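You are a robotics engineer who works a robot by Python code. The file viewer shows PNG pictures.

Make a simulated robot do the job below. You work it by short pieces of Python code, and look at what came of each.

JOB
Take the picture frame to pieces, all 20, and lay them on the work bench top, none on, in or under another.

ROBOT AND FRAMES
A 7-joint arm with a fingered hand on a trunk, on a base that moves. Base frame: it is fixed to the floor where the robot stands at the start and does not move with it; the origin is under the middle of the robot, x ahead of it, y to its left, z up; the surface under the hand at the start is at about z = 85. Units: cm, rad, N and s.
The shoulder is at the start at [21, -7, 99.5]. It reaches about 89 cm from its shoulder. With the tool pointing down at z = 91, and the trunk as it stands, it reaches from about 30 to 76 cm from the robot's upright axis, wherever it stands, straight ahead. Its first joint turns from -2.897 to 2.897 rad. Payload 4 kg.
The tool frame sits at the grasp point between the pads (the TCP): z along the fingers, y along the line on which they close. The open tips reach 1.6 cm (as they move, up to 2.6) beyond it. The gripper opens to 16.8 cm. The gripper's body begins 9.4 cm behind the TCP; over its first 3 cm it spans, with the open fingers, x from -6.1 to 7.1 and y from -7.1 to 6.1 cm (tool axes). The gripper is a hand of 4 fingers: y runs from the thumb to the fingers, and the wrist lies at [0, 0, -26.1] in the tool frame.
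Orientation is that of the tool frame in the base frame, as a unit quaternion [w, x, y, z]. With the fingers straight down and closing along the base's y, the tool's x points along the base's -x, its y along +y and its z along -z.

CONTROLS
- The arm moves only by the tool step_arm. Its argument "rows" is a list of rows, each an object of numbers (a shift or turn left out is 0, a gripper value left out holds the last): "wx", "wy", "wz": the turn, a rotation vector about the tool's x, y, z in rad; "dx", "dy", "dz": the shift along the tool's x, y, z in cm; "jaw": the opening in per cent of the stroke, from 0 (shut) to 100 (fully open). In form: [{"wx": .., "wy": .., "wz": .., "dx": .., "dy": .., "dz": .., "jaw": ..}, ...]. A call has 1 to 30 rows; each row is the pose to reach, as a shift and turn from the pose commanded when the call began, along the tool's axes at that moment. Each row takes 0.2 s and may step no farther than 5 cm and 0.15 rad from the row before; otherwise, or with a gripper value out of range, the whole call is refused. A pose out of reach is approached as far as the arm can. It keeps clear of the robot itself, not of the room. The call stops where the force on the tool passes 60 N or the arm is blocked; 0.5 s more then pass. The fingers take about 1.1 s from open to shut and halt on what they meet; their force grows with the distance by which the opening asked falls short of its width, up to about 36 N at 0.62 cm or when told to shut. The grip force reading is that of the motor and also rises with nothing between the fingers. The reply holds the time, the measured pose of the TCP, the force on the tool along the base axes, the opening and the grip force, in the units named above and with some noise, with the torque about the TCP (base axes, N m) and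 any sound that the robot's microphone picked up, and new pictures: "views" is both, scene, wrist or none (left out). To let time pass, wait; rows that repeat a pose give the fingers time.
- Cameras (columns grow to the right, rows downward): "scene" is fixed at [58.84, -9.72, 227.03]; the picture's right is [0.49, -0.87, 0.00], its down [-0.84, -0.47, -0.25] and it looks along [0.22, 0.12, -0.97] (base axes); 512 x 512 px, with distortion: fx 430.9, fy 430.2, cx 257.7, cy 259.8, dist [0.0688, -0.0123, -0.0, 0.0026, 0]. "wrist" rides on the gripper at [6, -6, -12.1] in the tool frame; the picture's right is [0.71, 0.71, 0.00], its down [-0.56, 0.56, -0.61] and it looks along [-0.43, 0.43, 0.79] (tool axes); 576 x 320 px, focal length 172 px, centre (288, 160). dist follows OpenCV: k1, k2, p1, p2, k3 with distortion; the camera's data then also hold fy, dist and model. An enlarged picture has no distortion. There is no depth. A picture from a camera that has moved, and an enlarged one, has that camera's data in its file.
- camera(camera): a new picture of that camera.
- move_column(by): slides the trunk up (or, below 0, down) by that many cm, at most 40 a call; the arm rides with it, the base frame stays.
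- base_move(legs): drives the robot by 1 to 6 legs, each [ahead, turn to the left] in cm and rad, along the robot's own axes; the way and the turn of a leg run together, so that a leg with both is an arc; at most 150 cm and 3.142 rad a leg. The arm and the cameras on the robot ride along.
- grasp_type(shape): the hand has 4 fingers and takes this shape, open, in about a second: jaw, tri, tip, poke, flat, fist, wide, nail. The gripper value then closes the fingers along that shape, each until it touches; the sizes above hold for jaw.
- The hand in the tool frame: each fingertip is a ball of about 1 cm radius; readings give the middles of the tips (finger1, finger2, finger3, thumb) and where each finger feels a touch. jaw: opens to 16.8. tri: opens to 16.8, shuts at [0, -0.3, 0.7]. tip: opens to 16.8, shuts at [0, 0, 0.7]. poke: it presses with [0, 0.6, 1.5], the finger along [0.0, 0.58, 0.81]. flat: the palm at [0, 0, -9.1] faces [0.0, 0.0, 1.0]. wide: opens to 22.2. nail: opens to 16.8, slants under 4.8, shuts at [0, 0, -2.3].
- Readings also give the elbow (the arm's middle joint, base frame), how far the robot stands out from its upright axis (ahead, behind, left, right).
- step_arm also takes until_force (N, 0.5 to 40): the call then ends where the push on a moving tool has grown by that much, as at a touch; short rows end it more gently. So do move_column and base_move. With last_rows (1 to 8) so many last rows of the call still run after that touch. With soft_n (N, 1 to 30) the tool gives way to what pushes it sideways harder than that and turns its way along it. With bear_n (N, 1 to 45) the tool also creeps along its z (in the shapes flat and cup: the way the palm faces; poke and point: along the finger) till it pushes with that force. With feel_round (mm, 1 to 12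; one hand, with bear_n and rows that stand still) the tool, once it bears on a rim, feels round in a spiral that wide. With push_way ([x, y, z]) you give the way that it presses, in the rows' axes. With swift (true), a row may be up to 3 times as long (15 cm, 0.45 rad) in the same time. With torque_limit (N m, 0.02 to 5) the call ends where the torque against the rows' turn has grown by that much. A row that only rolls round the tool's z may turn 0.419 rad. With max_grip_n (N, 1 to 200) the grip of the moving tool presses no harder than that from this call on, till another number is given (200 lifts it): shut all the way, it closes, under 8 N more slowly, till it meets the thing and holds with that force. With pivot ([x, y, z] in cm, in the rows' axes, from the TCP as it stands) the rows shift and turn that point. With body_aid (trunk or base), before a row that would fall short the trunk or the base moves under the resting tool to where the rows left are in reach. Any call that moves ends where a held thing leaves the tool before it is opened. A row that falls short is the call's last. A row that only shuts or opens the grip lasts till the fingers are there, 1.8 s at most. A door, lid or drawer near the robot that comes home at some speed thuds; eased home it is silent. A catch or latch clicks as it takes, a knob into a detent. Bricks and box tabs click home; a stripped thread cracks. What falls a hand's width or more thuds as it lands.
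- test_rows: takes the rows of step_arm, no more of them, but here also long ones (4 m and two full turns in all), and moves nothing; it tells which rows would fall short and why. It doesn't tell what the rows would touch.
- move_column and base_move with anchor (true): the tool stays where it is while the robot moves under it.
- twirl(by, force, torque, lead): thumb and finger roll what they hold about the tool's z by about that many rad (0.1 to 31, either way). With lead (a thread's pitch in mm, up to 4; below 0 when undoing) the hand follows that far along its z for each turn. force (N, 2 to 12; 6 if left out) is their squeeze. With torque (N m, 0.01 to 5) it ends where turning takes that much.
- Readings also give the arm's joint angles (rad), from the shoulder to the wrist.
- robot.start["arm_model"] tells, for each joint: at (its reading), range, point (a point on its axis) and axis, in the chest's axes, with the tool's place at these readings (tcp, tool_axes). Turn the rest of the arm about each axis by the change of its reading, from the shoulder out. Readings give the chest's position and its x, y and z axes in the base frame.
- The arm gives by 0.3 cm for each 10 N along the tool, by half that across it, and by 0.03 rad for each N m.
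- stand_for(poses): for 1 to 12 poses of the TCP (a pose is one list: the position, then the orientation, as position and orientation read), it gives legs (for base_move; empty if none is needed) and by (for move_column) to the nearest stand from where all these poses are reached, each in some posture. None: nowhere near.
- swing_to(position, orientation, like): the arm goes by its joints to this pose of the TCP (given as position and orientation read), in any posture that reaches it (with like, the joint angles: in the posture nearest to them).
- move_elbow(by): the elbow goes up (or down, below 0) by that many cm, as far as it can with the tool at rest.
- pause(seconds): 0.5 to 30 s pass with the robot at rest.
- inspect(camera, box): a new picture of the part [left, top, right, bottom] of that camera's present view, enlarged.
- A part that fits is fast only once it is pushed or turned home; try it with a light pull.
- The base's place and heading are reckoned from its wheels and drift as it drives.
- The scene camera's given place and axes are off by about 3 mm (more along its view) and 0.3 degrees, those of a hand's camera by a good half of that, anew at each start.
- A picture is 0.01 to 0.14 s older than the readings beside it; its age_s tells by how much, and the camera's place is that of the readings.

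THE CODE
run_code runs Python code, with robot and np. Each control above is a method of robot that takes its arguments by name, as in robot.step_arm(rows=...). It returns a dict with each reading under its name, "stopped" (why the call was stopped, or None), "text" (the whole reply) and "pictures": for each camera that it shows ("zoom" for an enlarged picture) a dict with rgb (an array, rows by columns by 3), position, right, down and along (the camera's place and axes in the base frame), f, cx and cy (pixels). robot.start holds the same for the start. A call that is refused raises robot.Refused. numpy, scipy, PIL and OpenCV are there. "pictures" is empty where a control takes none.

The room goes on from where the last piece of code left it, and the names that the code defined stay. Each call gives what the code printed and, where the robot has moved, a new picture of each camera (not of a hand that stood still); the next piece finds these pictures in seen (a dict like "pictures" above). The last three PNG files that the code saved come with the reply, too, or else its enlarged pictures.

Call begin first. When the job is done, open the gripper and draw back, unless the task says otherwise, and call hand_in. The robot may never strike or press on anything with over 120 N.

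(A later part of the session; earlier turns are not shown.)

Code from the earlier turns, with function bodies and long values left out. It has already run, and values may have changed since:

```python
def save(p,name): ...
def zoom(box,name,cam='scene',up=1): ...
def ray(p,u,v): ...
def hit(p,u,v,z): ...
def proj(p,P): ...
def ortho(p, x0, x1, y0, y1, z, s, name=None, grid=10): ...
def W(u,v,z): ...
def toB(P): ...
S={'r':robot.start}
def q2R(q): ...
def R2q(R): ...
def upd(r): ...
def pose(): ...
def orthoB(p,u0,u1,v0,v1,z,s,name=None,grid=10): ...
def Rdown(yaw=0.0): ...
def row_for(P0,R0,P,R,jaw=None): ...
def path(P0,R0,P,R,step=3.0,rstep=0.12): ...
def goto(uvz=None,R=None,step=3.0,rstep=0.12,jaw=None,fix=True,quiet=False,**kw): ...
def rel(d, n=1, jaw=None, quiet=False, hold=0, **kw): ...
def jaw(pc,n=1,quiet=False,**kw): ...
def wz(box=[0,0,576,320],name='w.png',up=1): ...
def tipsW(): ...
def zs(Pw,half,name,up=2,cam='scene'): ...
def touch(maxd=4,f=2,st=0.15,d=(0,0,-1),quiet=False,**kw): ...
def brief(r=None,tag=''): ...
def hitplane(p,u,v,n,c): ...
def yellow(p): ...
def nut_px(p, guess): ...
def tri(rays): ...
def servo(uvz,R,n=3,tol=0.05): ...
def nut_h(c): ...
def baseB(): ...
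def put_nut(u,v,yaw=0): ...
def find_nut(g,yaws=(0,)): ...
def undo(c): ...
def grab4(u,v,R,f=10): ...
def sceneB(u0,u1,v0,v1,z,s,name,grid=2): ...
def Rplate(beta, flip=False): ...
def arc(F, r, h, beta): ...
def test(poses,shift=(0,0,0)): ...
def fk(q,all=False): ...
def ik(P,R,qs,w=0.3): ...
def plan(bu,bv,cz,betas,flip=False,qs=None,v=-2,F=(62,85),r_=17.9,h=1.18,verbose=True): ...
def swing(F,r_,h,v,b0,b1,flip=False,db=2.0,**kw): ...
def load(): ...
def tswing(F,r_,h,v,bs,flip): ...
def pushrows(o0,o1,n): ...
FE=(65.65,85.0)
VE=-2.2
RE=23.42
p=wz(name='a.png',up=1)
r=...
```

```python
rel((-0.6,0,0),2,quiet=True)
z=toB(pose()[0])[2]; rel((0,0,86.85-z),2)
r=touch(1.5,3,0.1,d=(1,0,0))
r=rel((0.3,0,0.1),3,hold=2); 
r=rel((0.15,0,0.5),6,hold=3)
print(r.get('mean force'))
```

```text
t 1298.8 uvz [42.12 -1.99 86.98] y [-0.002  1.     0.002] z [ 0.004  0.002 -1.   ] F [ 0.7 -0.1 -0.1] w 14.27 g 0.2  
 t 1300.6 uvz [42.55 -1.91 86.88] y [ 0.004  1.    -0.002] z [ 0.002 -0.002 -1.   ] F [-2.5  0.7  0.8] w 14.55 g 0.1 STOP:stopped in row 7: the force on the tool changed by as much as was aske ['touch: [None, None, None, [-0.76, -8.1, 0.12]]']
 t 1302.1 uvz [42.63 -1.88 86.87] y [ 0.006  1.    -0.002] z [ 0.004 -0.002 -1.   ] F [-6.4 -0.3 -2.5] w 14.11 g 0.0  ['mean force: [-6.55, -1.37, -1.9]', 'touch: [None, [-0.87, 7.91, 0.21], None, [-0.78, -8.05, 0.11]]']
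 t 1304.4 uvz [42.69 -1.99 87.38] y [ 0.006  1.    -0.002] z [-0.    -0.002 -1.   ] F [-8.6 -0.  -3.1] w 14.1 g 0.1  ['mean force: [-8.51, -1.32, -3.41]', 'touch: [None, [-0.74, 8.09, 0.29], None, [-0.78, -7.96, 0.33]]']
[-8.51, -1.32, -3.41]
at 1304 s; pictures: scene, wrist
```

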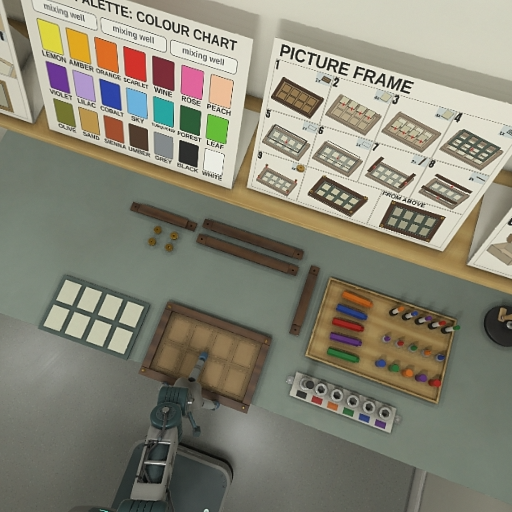

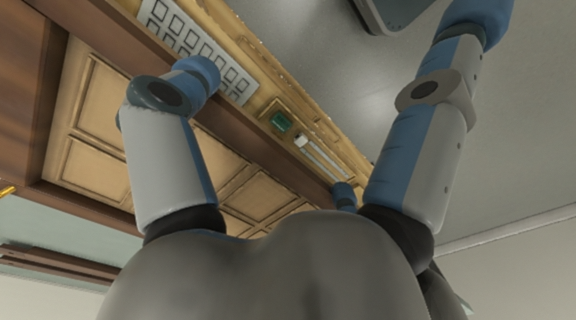

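```python
rel((-1.2,0,0),3,quiet=True)
rel((0,0,7),4,quiet=True)
r=upd(robot.grasp_type(shape='jaw')); jaw(30,quiet=True)
R4=Rdown(-np.pi/4)
goto((44.65,-1.9,92),R4)
p=wz([144,30,432,190],'w.png',1); orthoB(p,40,50,-10,6,87.45,50,'b.png',grid=1);
```

```text
t 1312.3 uvz [44.67 -1.89 91.9 ] y [ 0.706  0.708 -0.003] z [-0.003 -0.001 -1.   ] F [ 0.  -0.4 -1.4] w 4.99 g 0.0
at 1312 s; pictures: scene, wrist, w.png, b.png
```

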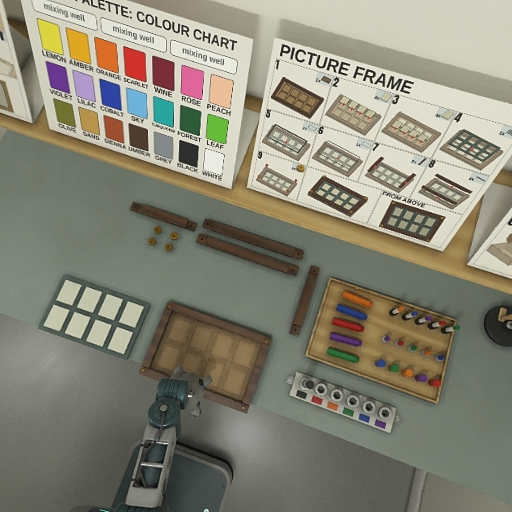

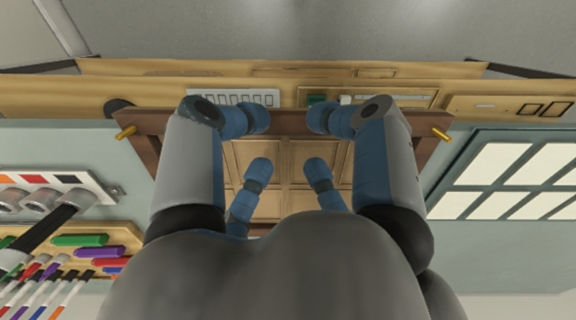

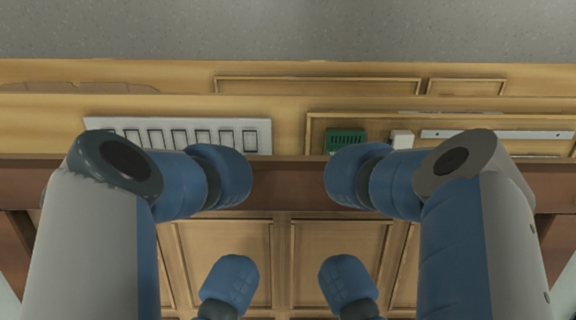

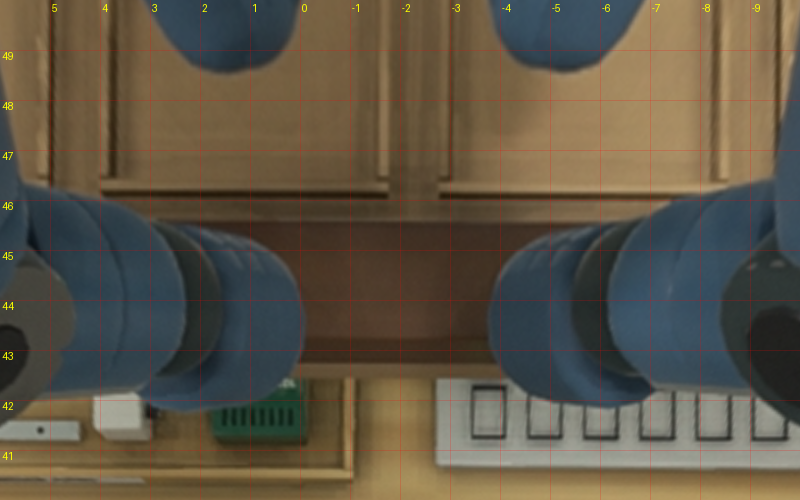

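```python
goto((44.5,-2.2,89.5),R4,quiet=True); servo((44.5,-2.2,89.5),R4)
touch(2.2,2,0.15)
rel((0,0,0.08),1,quiet=True)
jaw(0,max_grip_n=8); r=jaw(0,n=3,max_grip_n=18)
r=rel((0,0,0.6),6,hold=3,until_force=8); load()
```

```text
t 1318.0 uvz [44.33 -2.1  87.94] y [ 0.707  0.707 -0.001] z [-0.002  0.001 -1.   ] F [-0.  -0.7  0.6] w 5.01 g 0.1 STOP:stopped in row 12: the force on the tool changed by as much as was ask ['touch: [None, [-0.12, 3.37, 1.51], None, None]']
 t 1319.7 uvz [44.4  -2.2  88.09] y [0.706 0.708 0.005] z [ 0.005  0.002 -1.   ] F [ 0.9 -0.7  1.4] w 3.65 g 7.8  ['mean force: [0.57, 0.27, 0.56]', 'touch: [[1.87, 0.49, 0.91], [0.58, 2.65, 1.07], [-2.67, -0.47, 1.03], [-0.51, -1.94, 0.92]]']
[[2.35, -0.04, 0.64], [-0.03, 3.06, 0.64], [-3.04, 0.06, 0.59], [0.04, -2.48, 0.55]]
 t 1320.9 uvz [44.44 -2.18 88.44] y [0.707 0.707 0.007] z [ 0.006  0.003 -1.   ] F [ 0.2 -0.   8.6] w 3.46 g 12.7  ['mean force: [-0.07, -0.03, 7.98]', 'touch: [[1.78, 0.36, 1.22], [0.48, 2.58, 1.42], [-2.49, -0.54, 1.4], [-0.39, -1.89, 1.35]]']
[[2.05, 0.01, 0.42], [0.06, 2.71, 0.48], [-2.56, -0.01, 0.5], [0.03, -2.02, 0.37]]
 t 1322.8 uvz [44.37 -2.12 88.44] y [0.706 0.708 0.004] z [ 0.002  0.004 -1.   ] F [ 1.7  0.7 -5.1] w 3.43 g 18.1  ['mean force: [1.24, 0.45, -4.44]', 'touch: [[1.9, 0.47, 1.36], [0.5, 2.59, 1.49], [-2.5, -0.45, 1.46], [-0.51, -1.89, 1.46]]']
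mean F [ 1.92  0.43 -4.31] T [ 0.02 -0.01  0.04] touch [[1.91, 0.45, 1.44], [0.56, 2.57, 1.48], [-2.53, -0.41, 1.5], [-0.51, -1.93, 1.36]] q [0.644, -0.866, 0.421, 1.946, -0.003, 0.77, -0.569]
at 1324 s; pictures: scene, wrist
```

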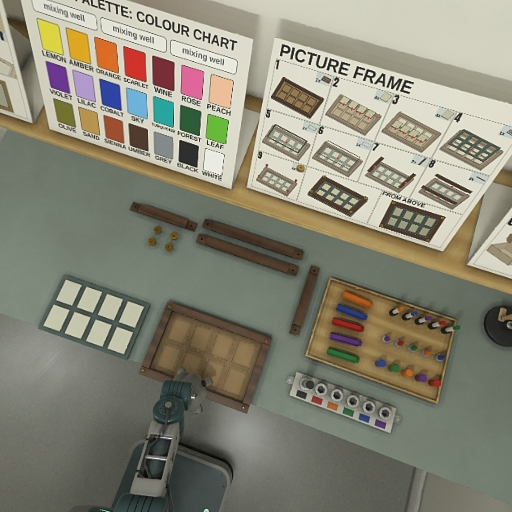

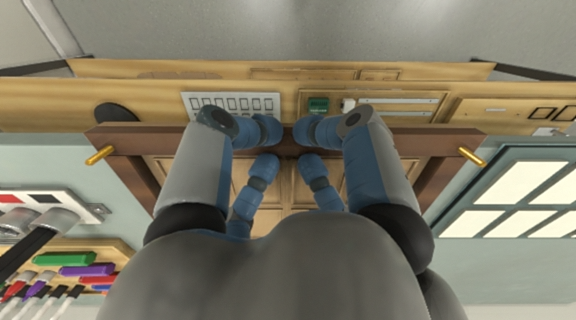

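```python
r=rel((0,0,0.3),3,hold=2); 
r=rel((3.5,0,0),14,until_force=7); load()
if not r['stopped']:
    r=touch(0.8,3,0.08)
    jaw(32)
    rel((0,0,6),4)
pz=sceneB(38,76,-28,28,87.35,14,'b.png',2)
```

```text
t 1324.9 uvz [44.51 -2.28 88.81] y [0.706 0.708 0.003] z [ 0.     0.004 -1.   ] F [ 1.8  0.3 -5.1] w 3.43 g 17.8  ['mean force: [1.26, 0.49, -4.82]', 'touch: [[1.9, 0.53, 1.42], [0.47, 2.59, 1.5], [-2.55, -0.52, 1.57], [-0.55, -1.9, 1.4]]']
 t 1328.1 uvz [47.92 -2.26 88.85] y [0.706 0.708 0.002] z [ 0.001  0.002 -1.   ] F [-2.3  0.1 -3.4] w 3.43 g 18.2  ['touch: [[1.92, 0.5, 1.5], [0.55, 2.69, 1.47], [-2.6, -0.54, 1.54], [-0.57, -2.0, 1.47]]']
mean F [-1.12 -0.45 -4.37] T [ 0.05  0.05 -0.04] touch [[1.93, 0.48, 1.53], [0.47, 2.74, 1.44], [-2.66, -0.53, 1.55], [-0.51, -1.99, 1.5]] q [0.6, -0.791, 0.501, 1.799, -0.003, 0.838, -0.6]
 t 1331.0 uvz [47.96 -2.19 88.72] y [0.707 0.707 0.006] z [ 0.007  0.001 -1.   ] F [-0.7  0.1  0.6] w 3.43 g 17.6 STOP:stopped in row 7: the force on the tool changed by as much as was aske ['touch: [[1.81, 0.5, 1.48], [0.52, 2.73, 1.57], [-2.56, -0.56, 1.49], [-0.52, -2.02, 1.45]]']
 t 1332.2 uvz [47.96 -2.18 88.7 ] y [0.706 0.708 0.005] z [ 0.005  0.002 -1.   ] F [ 0.6  0.1 -0.5] w 5.38 g 0.1  ['mean force: [-0.07, 0.3, 0.09]']
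[[3.68, 0.02, 0.64], [-0.05, 3.66, 0.57], [-3.63, -0.04, 0.67], [-0.06, -3.68, 0.65]]
 t 1333.4 uvz [48.13 -2.1  94.72] y [0.706 0.708 0.009] z [ 0.007  0.005 -1.   ] F [-0.2  0.5 -0.3] w 5.34 g 0.0
at 1333 s; pictures: scene, wrist, b.png
```

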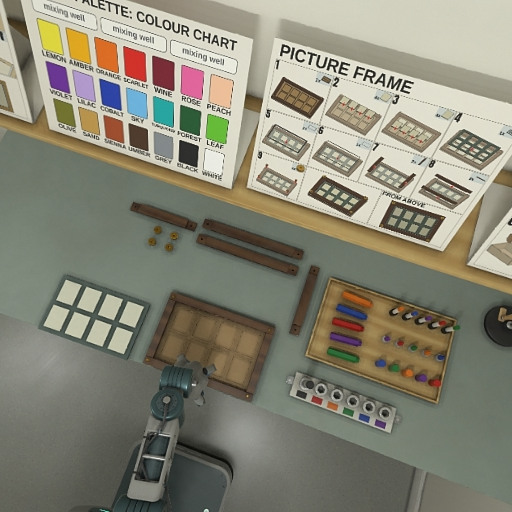

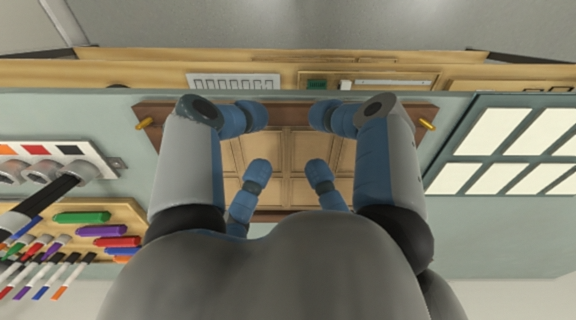

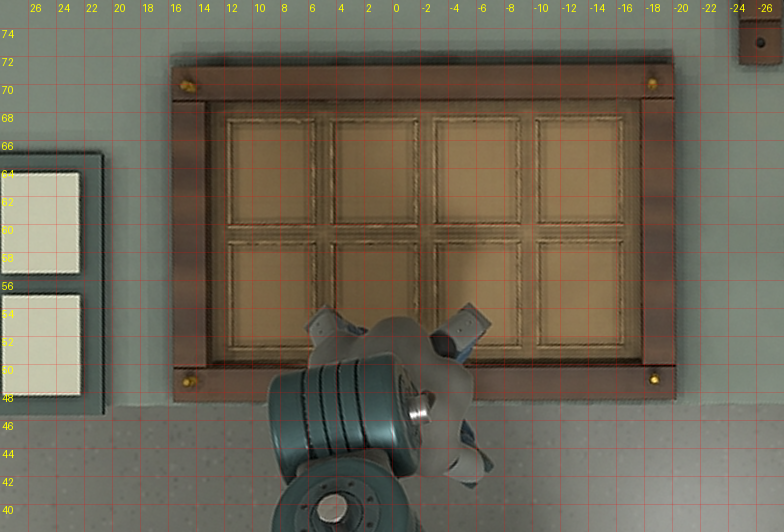

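```python
rel((0,0,3),2,quiet=True)
goto((44.5,-1.9,97),Rdown(0),quiet=True,fix=False)
r=upd(robot.grasp_type(shape='tip')); jaw(85,quiet=True,max_grip_n=200)
goto((44.5,-1.9,87.4),Rdown(0),step=2)
r=touch(2.5,2,0.2,d=(1,0,0))
r=rel((14.6,0,0),28,until_force=14)
rel((-1.2,0,0),2,quiet=True); rel((0,0,10),4,quiet=True)
goto((45,-5,104),Rdown(0),quiet=True,fix=False)
pz=sceneB(42,104,-32,60,86.3,11,'b.png',5)
```

```text
t 1340.1 uvz [44.51 -2.02 87.33] y [0.002 1.    0.002] z [ 0.004  0.002 -1.   ] F [-0.1 -0.5  0.7] w 14.31 g 0.0  
 t 1342.6 uvz [45.99 -2.   87.39] y [0.004 1.    0.002] z [ 0.004  0.002 -1.   ] F [-0.7  0.  -0.5] w 14.33 g 0.0 STOP:stopped in row 10: the force on the tool changed by as much as was ask ['touch: [None, None, None, [-0.84, -8.08, 0.33]]']
 t 1349.0 uvz [60.53 -2.04 87.48] y [-0.     1.    -0.004] z [ 0.004 -0.004 -1.   ] F [-5.3  0.8  0.4] w 14.12 g 0.7  ['touch: [None, [-0.84, 7.72, 0.3], None, [-0.81, -7.93, 0.34]]']
at 1353 s; pictures: scene, wrist, b.png
```

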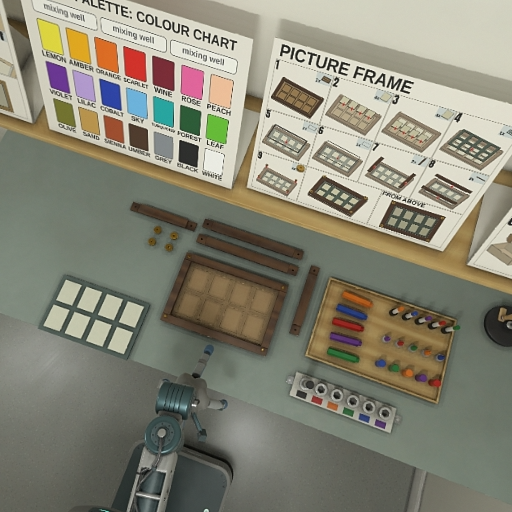

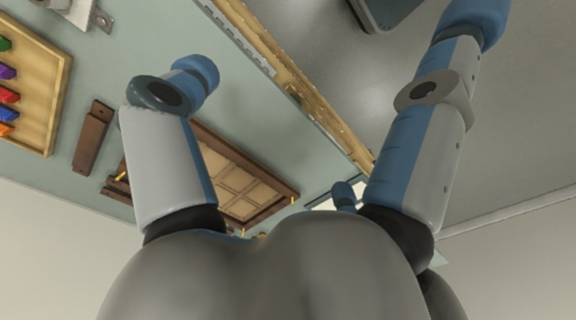

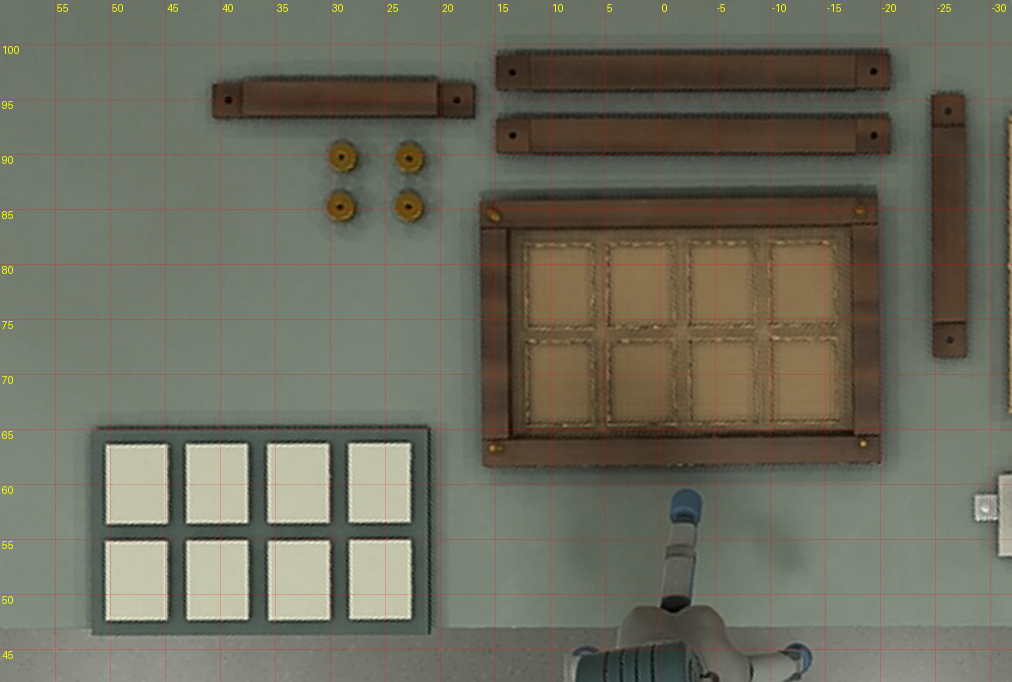

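```python
r=upd(robot.base_move(legs=[[0,0.95],[27,0],[0,-0.95],[7,0]])); brief(); print(baseB())
jaw(45,quiet=True)
goto((57,30,97),Rdown(0))
p=wz([144,0,432,200],'w.png',1); orthoB(p,44,68,18,46,86.5,36,'b.png',grid=1); print(toB(p['position']))
```

```text
t 1360.4 uvz [ 67.66  16.66 103.99] y [ 0.002  1.    -0.   ] z [ 0.002 -0.    -1.   ] F [ 0.4 -0.1  0.3] w 14.26 g 0.2  
[12.28427508 21.57368271 -0.00488467]
 t 1364.7 uvz [57.02 30.08 96.99] y [0.002 1.    0.   ] z [ 0.  0. -1.] F [ 0.  -0.4 -0.8] w 7.55 g 0.0  
[ 50.99385691  23.95336213 109.2       ]
at 1365 s; pictures: scene, wrist, w.png, b.png
```

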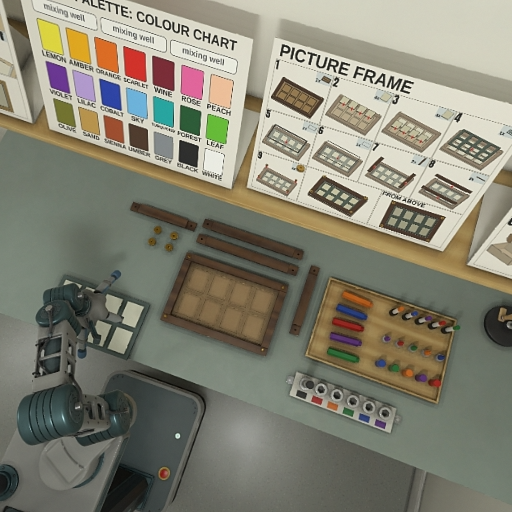

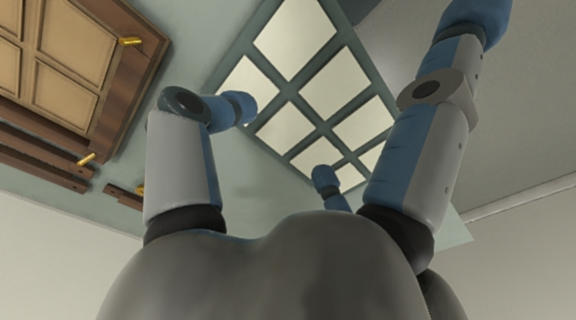

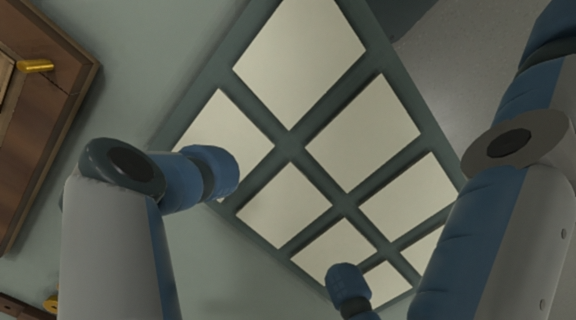

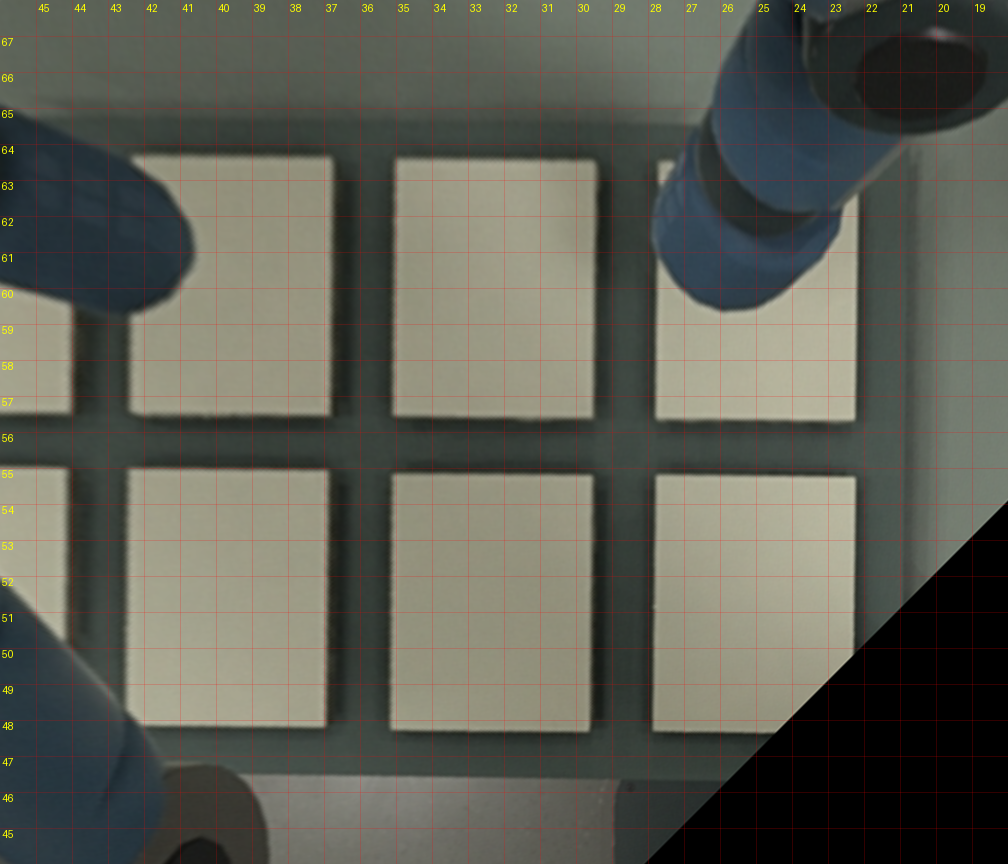

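```python
Rc=Rdown(-0.008)
jaw(32)
goto((59.95,25.0,89.5),Rc,quiet=True); servo((59.95,25.0,89.5),Rc)
r=touch(2.0,2,0.12)
p=wz([188,60,388,220],'a.png',1)
r=upd(robot.step_arm(rows=[dict(jaw=0)]*3,max_grip_n=5,bear_n=2)); brief(); print(r['fingertips'])
p=wz([188,60,388,220],'b.png',1)
```

```text
t 1366.0 uvz [57.01 30.08 97.  ] y [0.002 1.    0.   ] z [ 0.  0. -1.] F [-0.1  0.2 -0.7] w 5.24 g 0.1  ['mean force: [0.08, 0.09, 0.39]']
[[12.45, -0.04, -1.26], [0.06, 3.5, 0.72], [-12.39, 0.02, -1.28], [-0.02, -3.65, 0.77]]
 t 1373.1 uvz [59.83 24.94 87.69] y [0.01 1.   0.  ] z [-0.002  0.    -1.   ] F [-0.8 -0.1  1.2] w 5.3 g 0.0  ['touch: [None, [-0.04, 3.85, 1.73], None, None]']
 t 1374.3 uvz [59.81 25.01 87.78] y [0.01 1.   0.  ] z [ 0.  0. -1.] F [-0.5  0.3  5. ] w 4.37 g 5.3  ['mean force: [-0.2, 0.16, 3.09]', 'touch: [None, [0.27, 2.78, 1.48], None, [0.02, -2.66, 1.4]]']
[[11.57, -0.04, -0.53], [0.03, 2.84, 0.55], [-11.5, 0.01, -0.42], [0.01, -2.67, 0.5]]
at 1374 s; pictures: scene, wrist, a.png, b.png
```

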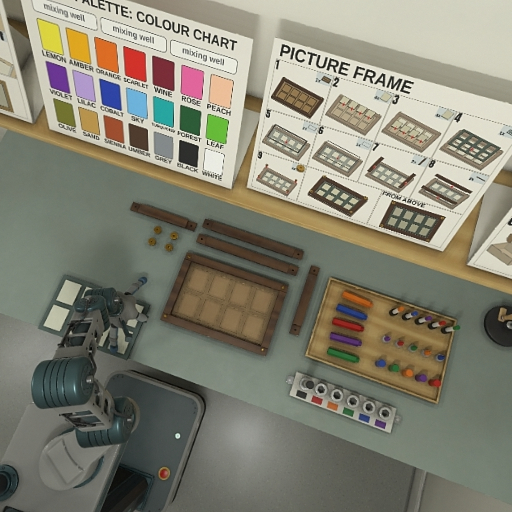

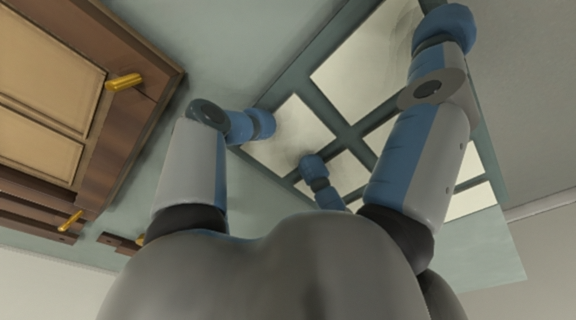

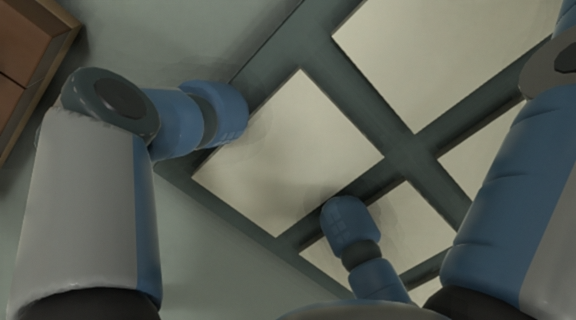

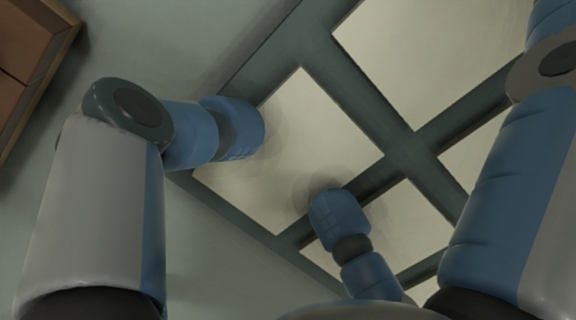

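```python
r=rel((0,0,2.4),4)
p=wz([188,60,388,220],'b.png',1); print(r['fingertips'])
```

```text
t 1376.0 uvz [59.78 24.88 90.08] y [0.01 1.   0.  ] z [-0.002  0.    -1.   ] F [-0.2  1.  -0.7] w 2.96 g 0.1 STOP:stopped in row 4: the held thing left the tool; the commanded pose is  
[[12.26, -0.07, -1.27], [-0.01, 2.43, 0.73], [-12.23, 0.01, -1.18], [0.05, -2.44, 0.73]]
at 1376 s; pictures: scene, wrist, b.png
```

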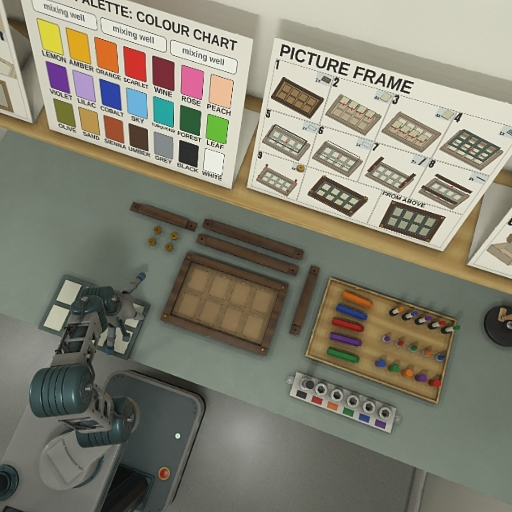

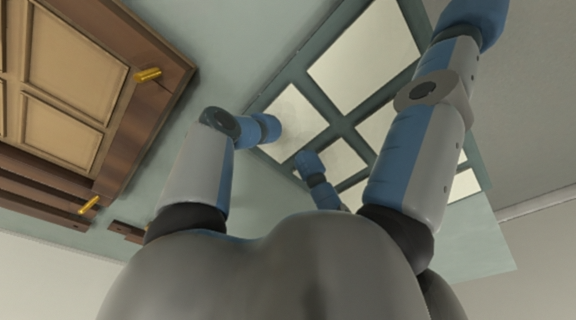

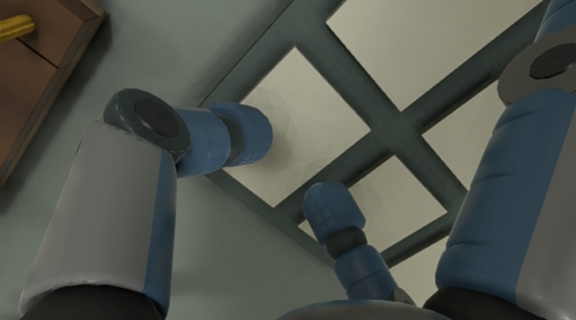

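```python
jaw(32,quiet=True)
p=wz([144,0,432,200],'w.png',1); orthoB(p,53,66,20,36,86.35,40,'a.png',grid=1)
servo((59.95,25.0,89.5),Rc)
r=touch(2.2,2,0.12)
r=upd(robot.step_arm(rows=[dict(jaw=0)]*4,max_grip_n=12,bear_n=4)); brief(); print(r['fingertips'])
for i in range(4):
    r=rel((0,0,0.2),2); print(r['fingertips'])
    if r['stopped']: break
p=wz([188,60,388,220],'b.png',1)
```

```text
t 1383.6 uvz [59.92 24.96 87.57] y [0.01 1.   0.  ] z [-0.002  0.    -1.   ] F [-0.1 -0.3  0. ] w 5.35 g 0.0 STOP:stopped in row 18: the force on the tool changed by as much as was ask ['touch: [None, None, None, [-0.1, -3.72, 1.73]]']
 t 1385.5 uvz [59.99 24.88 87.7 ] y [0.004 1.    0.002] z [ 0.     0.002 -1.   ] F [1.  0.1 2.4] w 4.26 g 11.6  ['mean force: [0.18, 0.03, 4.79]', 'touch: [None, [0.2, 2.82, 1.61], None, [-0.16, -2.79, 1.53]]']
[[10.08, 0.03, 0.3], [0.01, 2.71, 0.52], [-10.03, 0.0, 0.24], [0.05, -2.69, 0.44]]
 t 1386.3 uvz [59.9  24.96 87.81] y [0.002 1.    0.002] z [ 0.002  0.002 -1.   ] F [0.1 0.5 0.9] w 4.21 g 12.2  ['touch: [None, [0.22, 2.78, 1.59], None, [-0.25, -2.76, 1.66]]']
[[9.69, -0.08, 0.5], [0.04, 2.81, 0.57], [-9.74, -0.02, 0.5], [0.05, -2.69, 0.44]]
 t 1387.1 uvz [59.94 24.87 88.04] y [0.002 1.    0.002] z [ 0.002  0.002 -1.   ] F [-0.3  0.5  0.7] w 4.16 g 11.9  ['touch: [None, [0.23, 2.76, 1.61], None, [-0.26, -2.8, 1.62]]']
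[[9.69, -0.08, 0.5], [0.04, 2.81, 0.57], [-9.74, -0.02, 0.5], [0.05, -2.69, 0.44]]
 t 1387.8 uvz [59.92 25.   88.29] y [0.002 1.    0.002] z [ 0.002  0.002 -1.   ] F [-0.6  0.9  0.5] w 4.16 g 12.4  ['touch: [None, [0.14, 2.77, 1.64], None, [-0.2, -2.83, 1.5]]']
[[9.69, -0.08, 0.5], [0.04, 2.81, 0.57], [-9.74, -0.02, 0.5], [0.05, -2.69, 0.44]]
 t 1388.6 uvz [59.95 25.01 88.31] y [0.002 1.    0.002] z [ 0.002  0.002 -1.   ] F [ 0.1  0.2 -0.3] w 4.16 g 11.6  ['touch: [None, [0.25, 2.79, 1.64], None, [-0.21, -2.84, 1.52]]']
[[9.69, -0.08, 0.5], [0.04, 2.81, 0.57], [-9.74, -0.02, 0.5], [0.05, -2.69, 0.44]]
at 1389 s; pictures: scene, wrist, w.png, a.png, b.png
```

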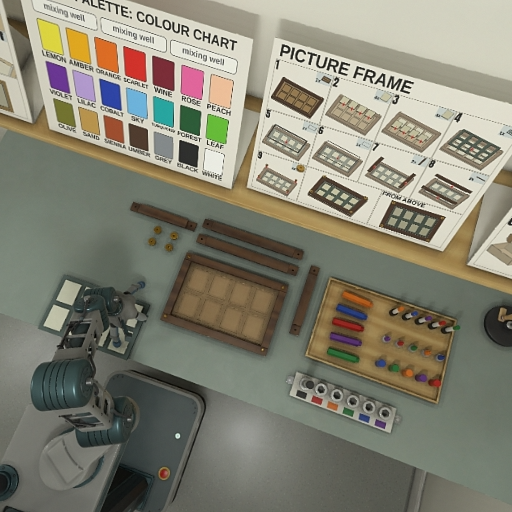

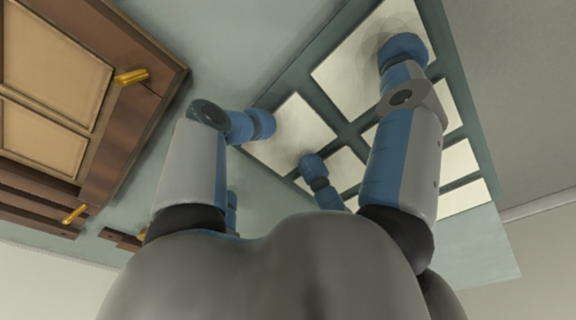

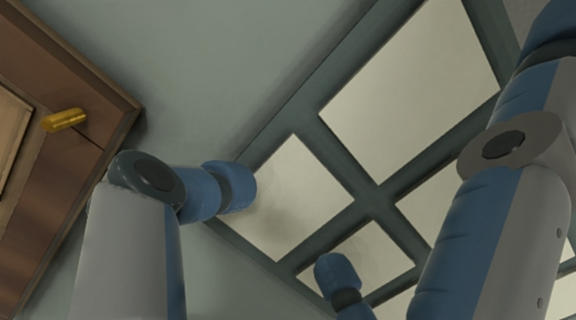

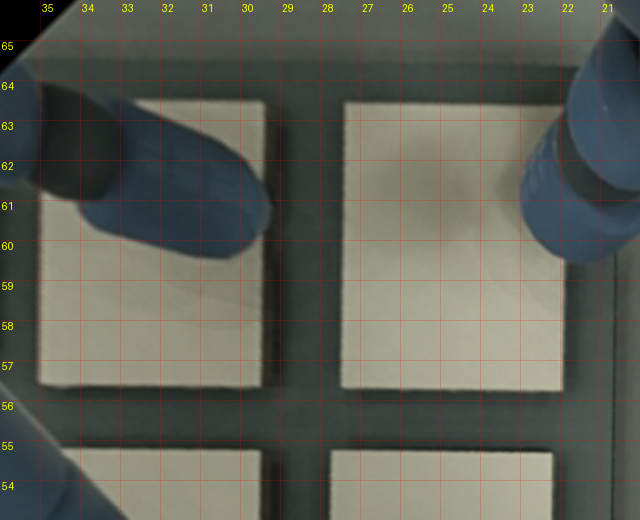

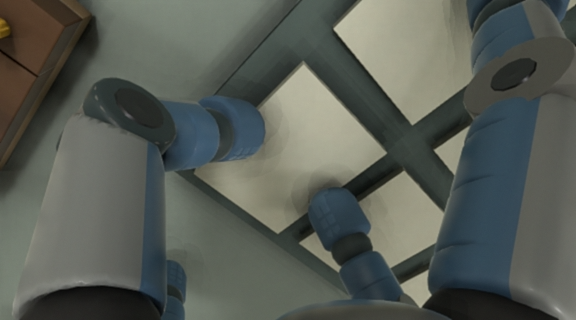

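```python
def held(): 
    r=S['r']; t=r.get('touch'); return r['grasp_force']>6 and r['gripper_width']>3.6
Rq=Rdown(-np.pi/2)
def put_card(u,v,R=Rq):
    r=goto((u,v,88.0),R,step=1.0,quiet=True)
    if not held(): print('LOST'); return False
    r=touch(1.4,1.5,0.1)
    jaw(33,quiet=True)
    rel((0,0,1.2),3,quiet=True)
    rel((0,0,4),2,quiet=True); return True
r=rel((0,0,3.7),6)
r=goto((54,8,92),Rdown(-0.8),step=1.5,rstep=0.08,fix=False)
if held():
    r=goto((54,-14,90.5),Rq,step=1.5,rstep=0.08,fix=False)
    put_card(54,-14)
goto((57,15,96),Rdown(0),fix=False,quiet=True)
pz=sceneB(42,70,-24,60,86,12,'b.png',5)
```

```text
t 1390.1 uvz [60.03 24.89 92.05] y [0.002 1.    0.002] z [ 0.002  0.002 -1.   ] F [-0.6  0.8  0.5] w 4.16 g 11.6  ['touch: [None, [0.18, 2.74, 1.65], None, [-0.16, -2.84, 1.56]]']
 t 1393.0 uvz [53.71  8.08 92.09] y [ 0.715  0.699 -0.001] z [ 0.003 -0.004 -1.   ] F [ 0.1 -0.5 -0.2] w 4.16 g 12.1  ['touch: [None, [0.27, 2.85, 1.63], None, [-0.18, -2.81, 1.57]]']
 t 1396.5 uvz [ 54.02 -13.96  90.44] y [ 1.    -0.006 -0.003] z [-0.003 -0.003 -1.   ] F [-0.2  0.3  0.4] w 4.16 g 12.3  ['touch: [None, [0.23, 2.8, 1.61], None, [-0.19, -2.77, 1.58]]']
 t 1401.4 uvz [ 53.88 -13.99  87.06] y [1.    0.001 0.002] z [ 0.002  0.001 -1.   ] F [-0.2  0.7  0.7] w 4.16 g 12.1 STOP:stopped in row 14: the force on the tool changed by as much as was ask ['touch: [None, [0.24, 2.79, 1.55], None, [-0.17, -2.8, 1.63]]']
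at 1408 s; pictures: scene, wrist, b.png
```

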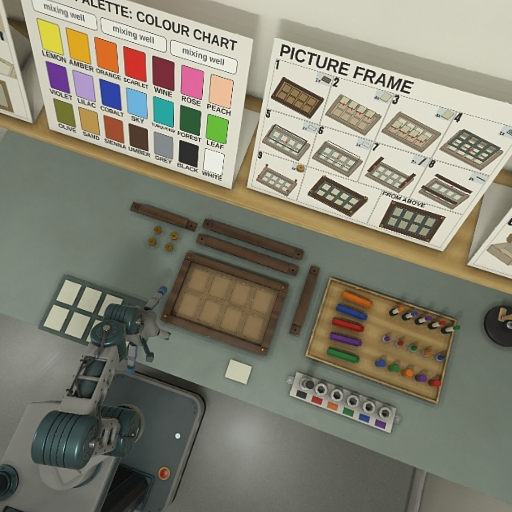

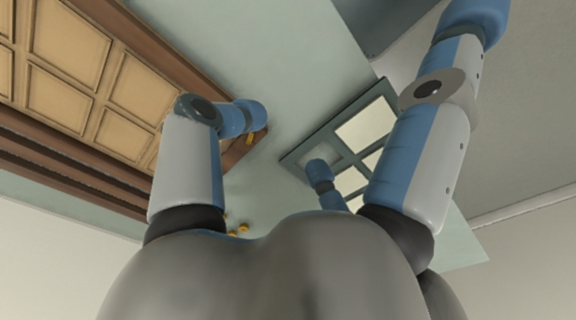

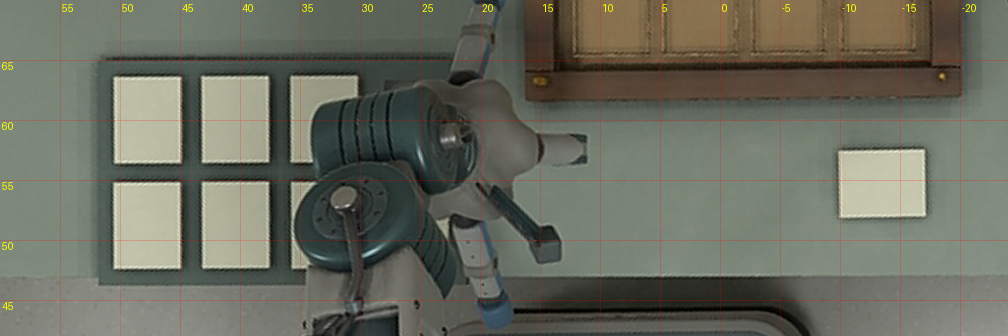

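```python
def pick_card(u,v):
    jaw(32,quiet=True)
    goto((u,v,93),Rc,quiet=True,fix=False,rstep=0.14)
    goto((u,v,89.0),Rc,quiet=True); servo((u,v,89.0),Rc,n=4,tol=0.08)
    r=touch(1.8,2,0.12)
    r=upd(robot.step_arm(rows=[dict(jaw=0)]*4,max_grip_n=12,bear_n=4)); brief()
    r=rel((0,0,0.8),6,quiet=True)
    if r['stopped'] or not held(): brief(); print('not held'); return False
    r=rel((0,0,3.5),6)
    return held()
if pick_card(51.25,25.0):
    r=goto((54,8,92),Rdown(-0.8),step=1.5,rstep=0.08,fix=False,quiet=True)
    r=goto((54,-4.8,90.5),Rq,step=1.5,rstep=0.08,fix=False)
    put_card(54,-4.8)
goto((55,8,98),Rdown(0),fix=False,quiet=True)
pz=sceneB(42,70,-24,60,86,12,'b.png',5)
```

```text
t 1416.6 uvz [51.29 25.21 87.65] y [0.01 1.   0.  ] z [ 0.  0. -1.] F [-0.4 -0.1  1.4] w 5.22 g 0.1 STOP:stopped in row 15: the force on the tool changed by as much as was ask ['touch: [None, [0.01, 3.7, 1.77], None, [-0.03, -3.79, 1.84]]']
 t 1418.4 uvz [51.24 25.1  87.72] y [ 0.012  1.    -0.   ] z [ 0.002 -0.    -1.   ] F [-0.7  0.2  7. ] w 4.24 g 11.7  ['mean force: [-0.11, -0.13, 5.71]', 'touch: [None, [0.14, 2.76, 1.46], None, [-0.08, -2.8, 1.49]]']
 t 1421.4 uvz [51.38 25.09 91.91] y [0.01  1.    0.002] z [ 0.     0.002 -1.   ] F [-0.4  0.1  0.3] w 4.08 g 11.9  ['touch: [None, [0.03, 2.85, 1.61], None, [-0.14, -2.78, 1.55]]']
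 t 1426.7 uvz [53.92 -4.69 90.43] y [1.    0.001 0.   ] z [ 0.  0. -1.] F [ 0.4  0.2 -0.4] w 4.08 g 12.1  ['touch: [None, [0.09, 2.8, 1.57], None, [-0.15, -2.81, 1.59]]']
 t 1431.1 uvz [54.03 -4.85 86.89] y [ 1.     0.001 -0.002] z [-0.002 -0.001 -1.   ] F [-0.1  0.6  0. ] w 4.1 g 12.4 STOP:stopped in row 11: the force on the tool changed by as much as was ask ['touch: [None, [0.12, 2.73, 1.63], None, [-0.07, -2.82, 1.57]]']
at 1437 s; pictures: scene, wrist, b.png
```

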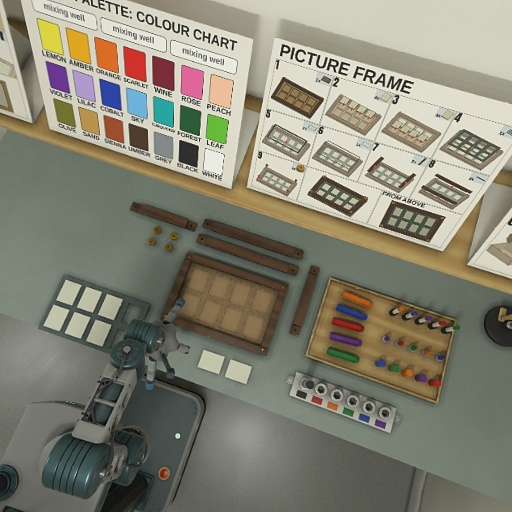

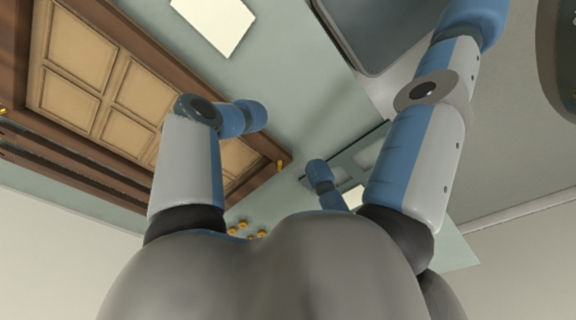

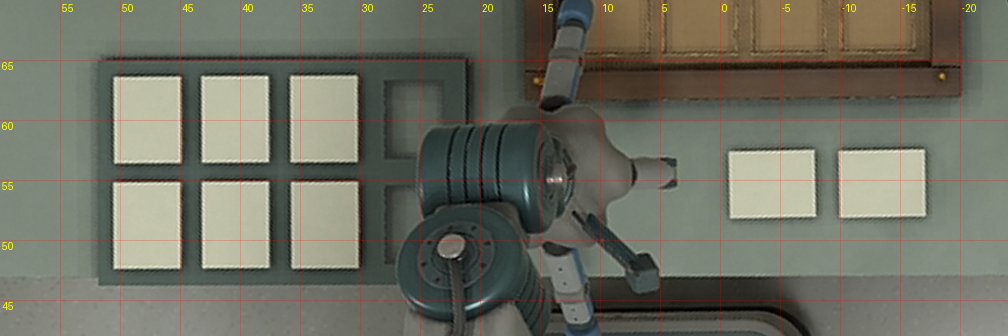

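```python
if pick_card(51.3,32.35):
    r=goto((54,12,92),Rdown(-0.8),step=1.5,rstep=0.08,fix=False,quiet=True)
    r=goto((54,4.4,91.5),Rq,step=1.5,rstep=0.08,fix=False)
    put_card(54,4.4)
    rel((0,0,2),1,quiet=True)
    if pick_card(60.0,32.35):
        r=goto((70,34,92),Rq,step=1.5,rstep=0.08,fix=False,quiet=True)
        r=goto((76,30,90),Rq,step=1.5,rstep=0.08,fix=False)
        put_card(76,30)
goto((60,5,100),Rdown(0),fix=False,quiet=True)
pz=sceneB(42,100,-24,62,86,11,'b.png',5)
```

```text
t 1447.2 uvz [51.39 32.27 87.61] y [0.008 1.    0.006] z [ 0.001  0.006 -1.   ] F [-0.1 -0.1  1.2] w 5.38 g 0.1 STOP:stopped in row 14: the force on the tool changed by as much as was ask ['touch: [None, [-0.03, 3.63, 1.71], None, [-0.01, -3.8, 1.72]]']
 t 1448.9 uvz [51.5  32.4  87.75] y [ 0.008  1.    -0.002] z [-0.004 -0.002 -1.   ] F [-1.4 -0.3  3.8] w 4.34 g 12.4  ['mean force: [-0.43, 0.49, 4.75]', 'touch: [None, [0.21, 2.71, 1.55], None, [-0.33, -2.96, 1.5]]']
 t 1452.1 uvz [51.39 32.37 91.92] y [ 0.008  1.    -0.004] z [-0.004 -0.004 -1.   ] F [ 0.5 -0.3 -0.8] w 4.3 g 11.7  ['touch: [None, [0.26, 2.63, 1.44], None, [-0.24, -2.93, 1.65]]']
 t 1457.8 uvz [54.08  4.32 91.59] y [ 1.    -0.004 -0.   ] z [-0.    -0.003 -1.   ] F [0.1 0.3 0.7] w 4.3 g 11.9  ['touch: [None, [0.32, 2.7, 1.64], None, [-0.18, -2.86, 1.58]]']
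 t 1462.7 uvz [54.04  4.37 86.9 ] y [ 1.    -0.001 -0.003] z [-0.003  0.    -1.   ] F [ 0.1  0.3 -0.1] w 4.3 g 12.4 STOP:stopped in row 13: the force on the tool changed by as much as was ask ['touch: [None, [0.26, 2.73, 1.59], [-9.77, -0.03, 1.41], [-0.21, -2.92, 1.5]]']
 t 1476.2 uvz [59.94 32.26 87.64] y [0.014 1.    0.004] z [ 0.     0.004 -1.   ] F [0.6 0.1 1.3] w 5.35 g 0.0 STOP:stopped in row 13: the force on the tool changed by as much as was ask ['touch: [None, None, None, [0.01, -3.78, 1.8]]']
 t 1478.1 uvz [60.01 32.28 87.71] y [0.014 1.    0.004] z [ 0.     0.004 -1.   ] F [-0.2 -1.4  4. ] w 4.26 g 12.2  ['mean force: [-0.1, -0.35, 4.61]', 'touch: [None, [-0.07, 2.82, 1.6], None, [0.03, -2.79, 1.46]]']
 t 1481.3 uvz [60.06 32.44 91.92] y [0.016 1.    0.004] z [ 0.     0.004 -1.   ] F [0.1 0.3 0.4] w 4.29 g 12.0  ['touch: [None, [-0.02, 2.83, 1.57], None, [-0.02, -2.71, 1.56]]']
 t 1487.3 uvz [76.   29.99 89.98] y [ 1.    -0.004 -0.   ] z [-0.    -0.003 -1.   ] F [ 0.4 -1.2 -0.6] w 4.29 g 12.1  ['touch: [None, [0.01, 2.82, 1.57], None, [-0.03, -2.64, 1.56]]']
 t 1492.0 uvz [75.94 30.1  86.92] y [ 1.    -0.001  0.003] z [ 0.003 -0.    -1.   ] F [-0.4 -0.4  1.5] w 4.29 g 12.7 STOP:stopped in row 13: the force on the tool changed by as much as was ask ['touch: [None, [-0.03, 2.83, 1.57], None, [0.0, -2.78, 1.63]]']
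at 1498 s; pictures: scene, wrist, b.png
```

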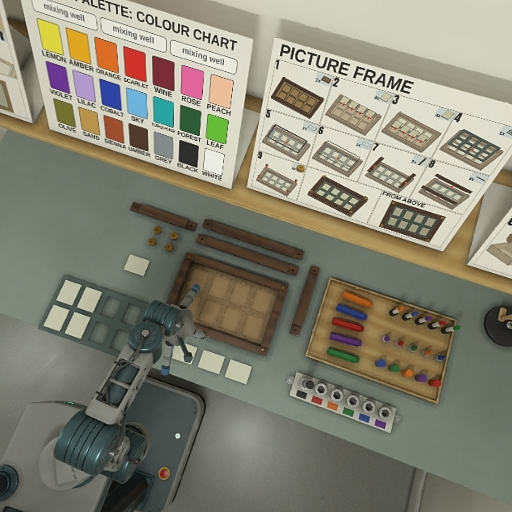

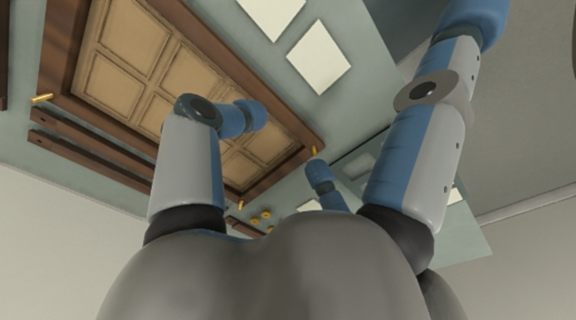

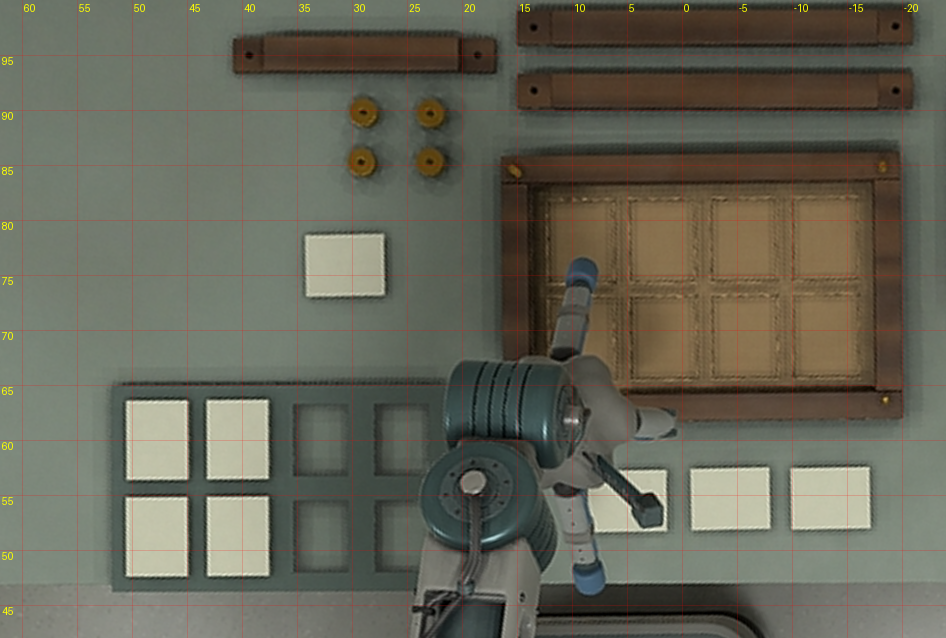

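```python
r=upd(robot.base_move(legs=[[5,0]])); print(baseB())
goto((54,36,96),Rdown(0),quiet=True)
p=wz([144,0,432,200],'w.png',1); orthoB(p,44,68,32,54,86.35,30,'a.png',grid=1)
print(test([((84.5,42,91),Rq),((84.5,51,91),Rq),((84.5,51,87),Rq)]))
```

```text
[17.14618492 21.34844357 -0.00588467]
every row is in reach
at 1503 s; pictures: scene, wrist, w.png, a.png
```

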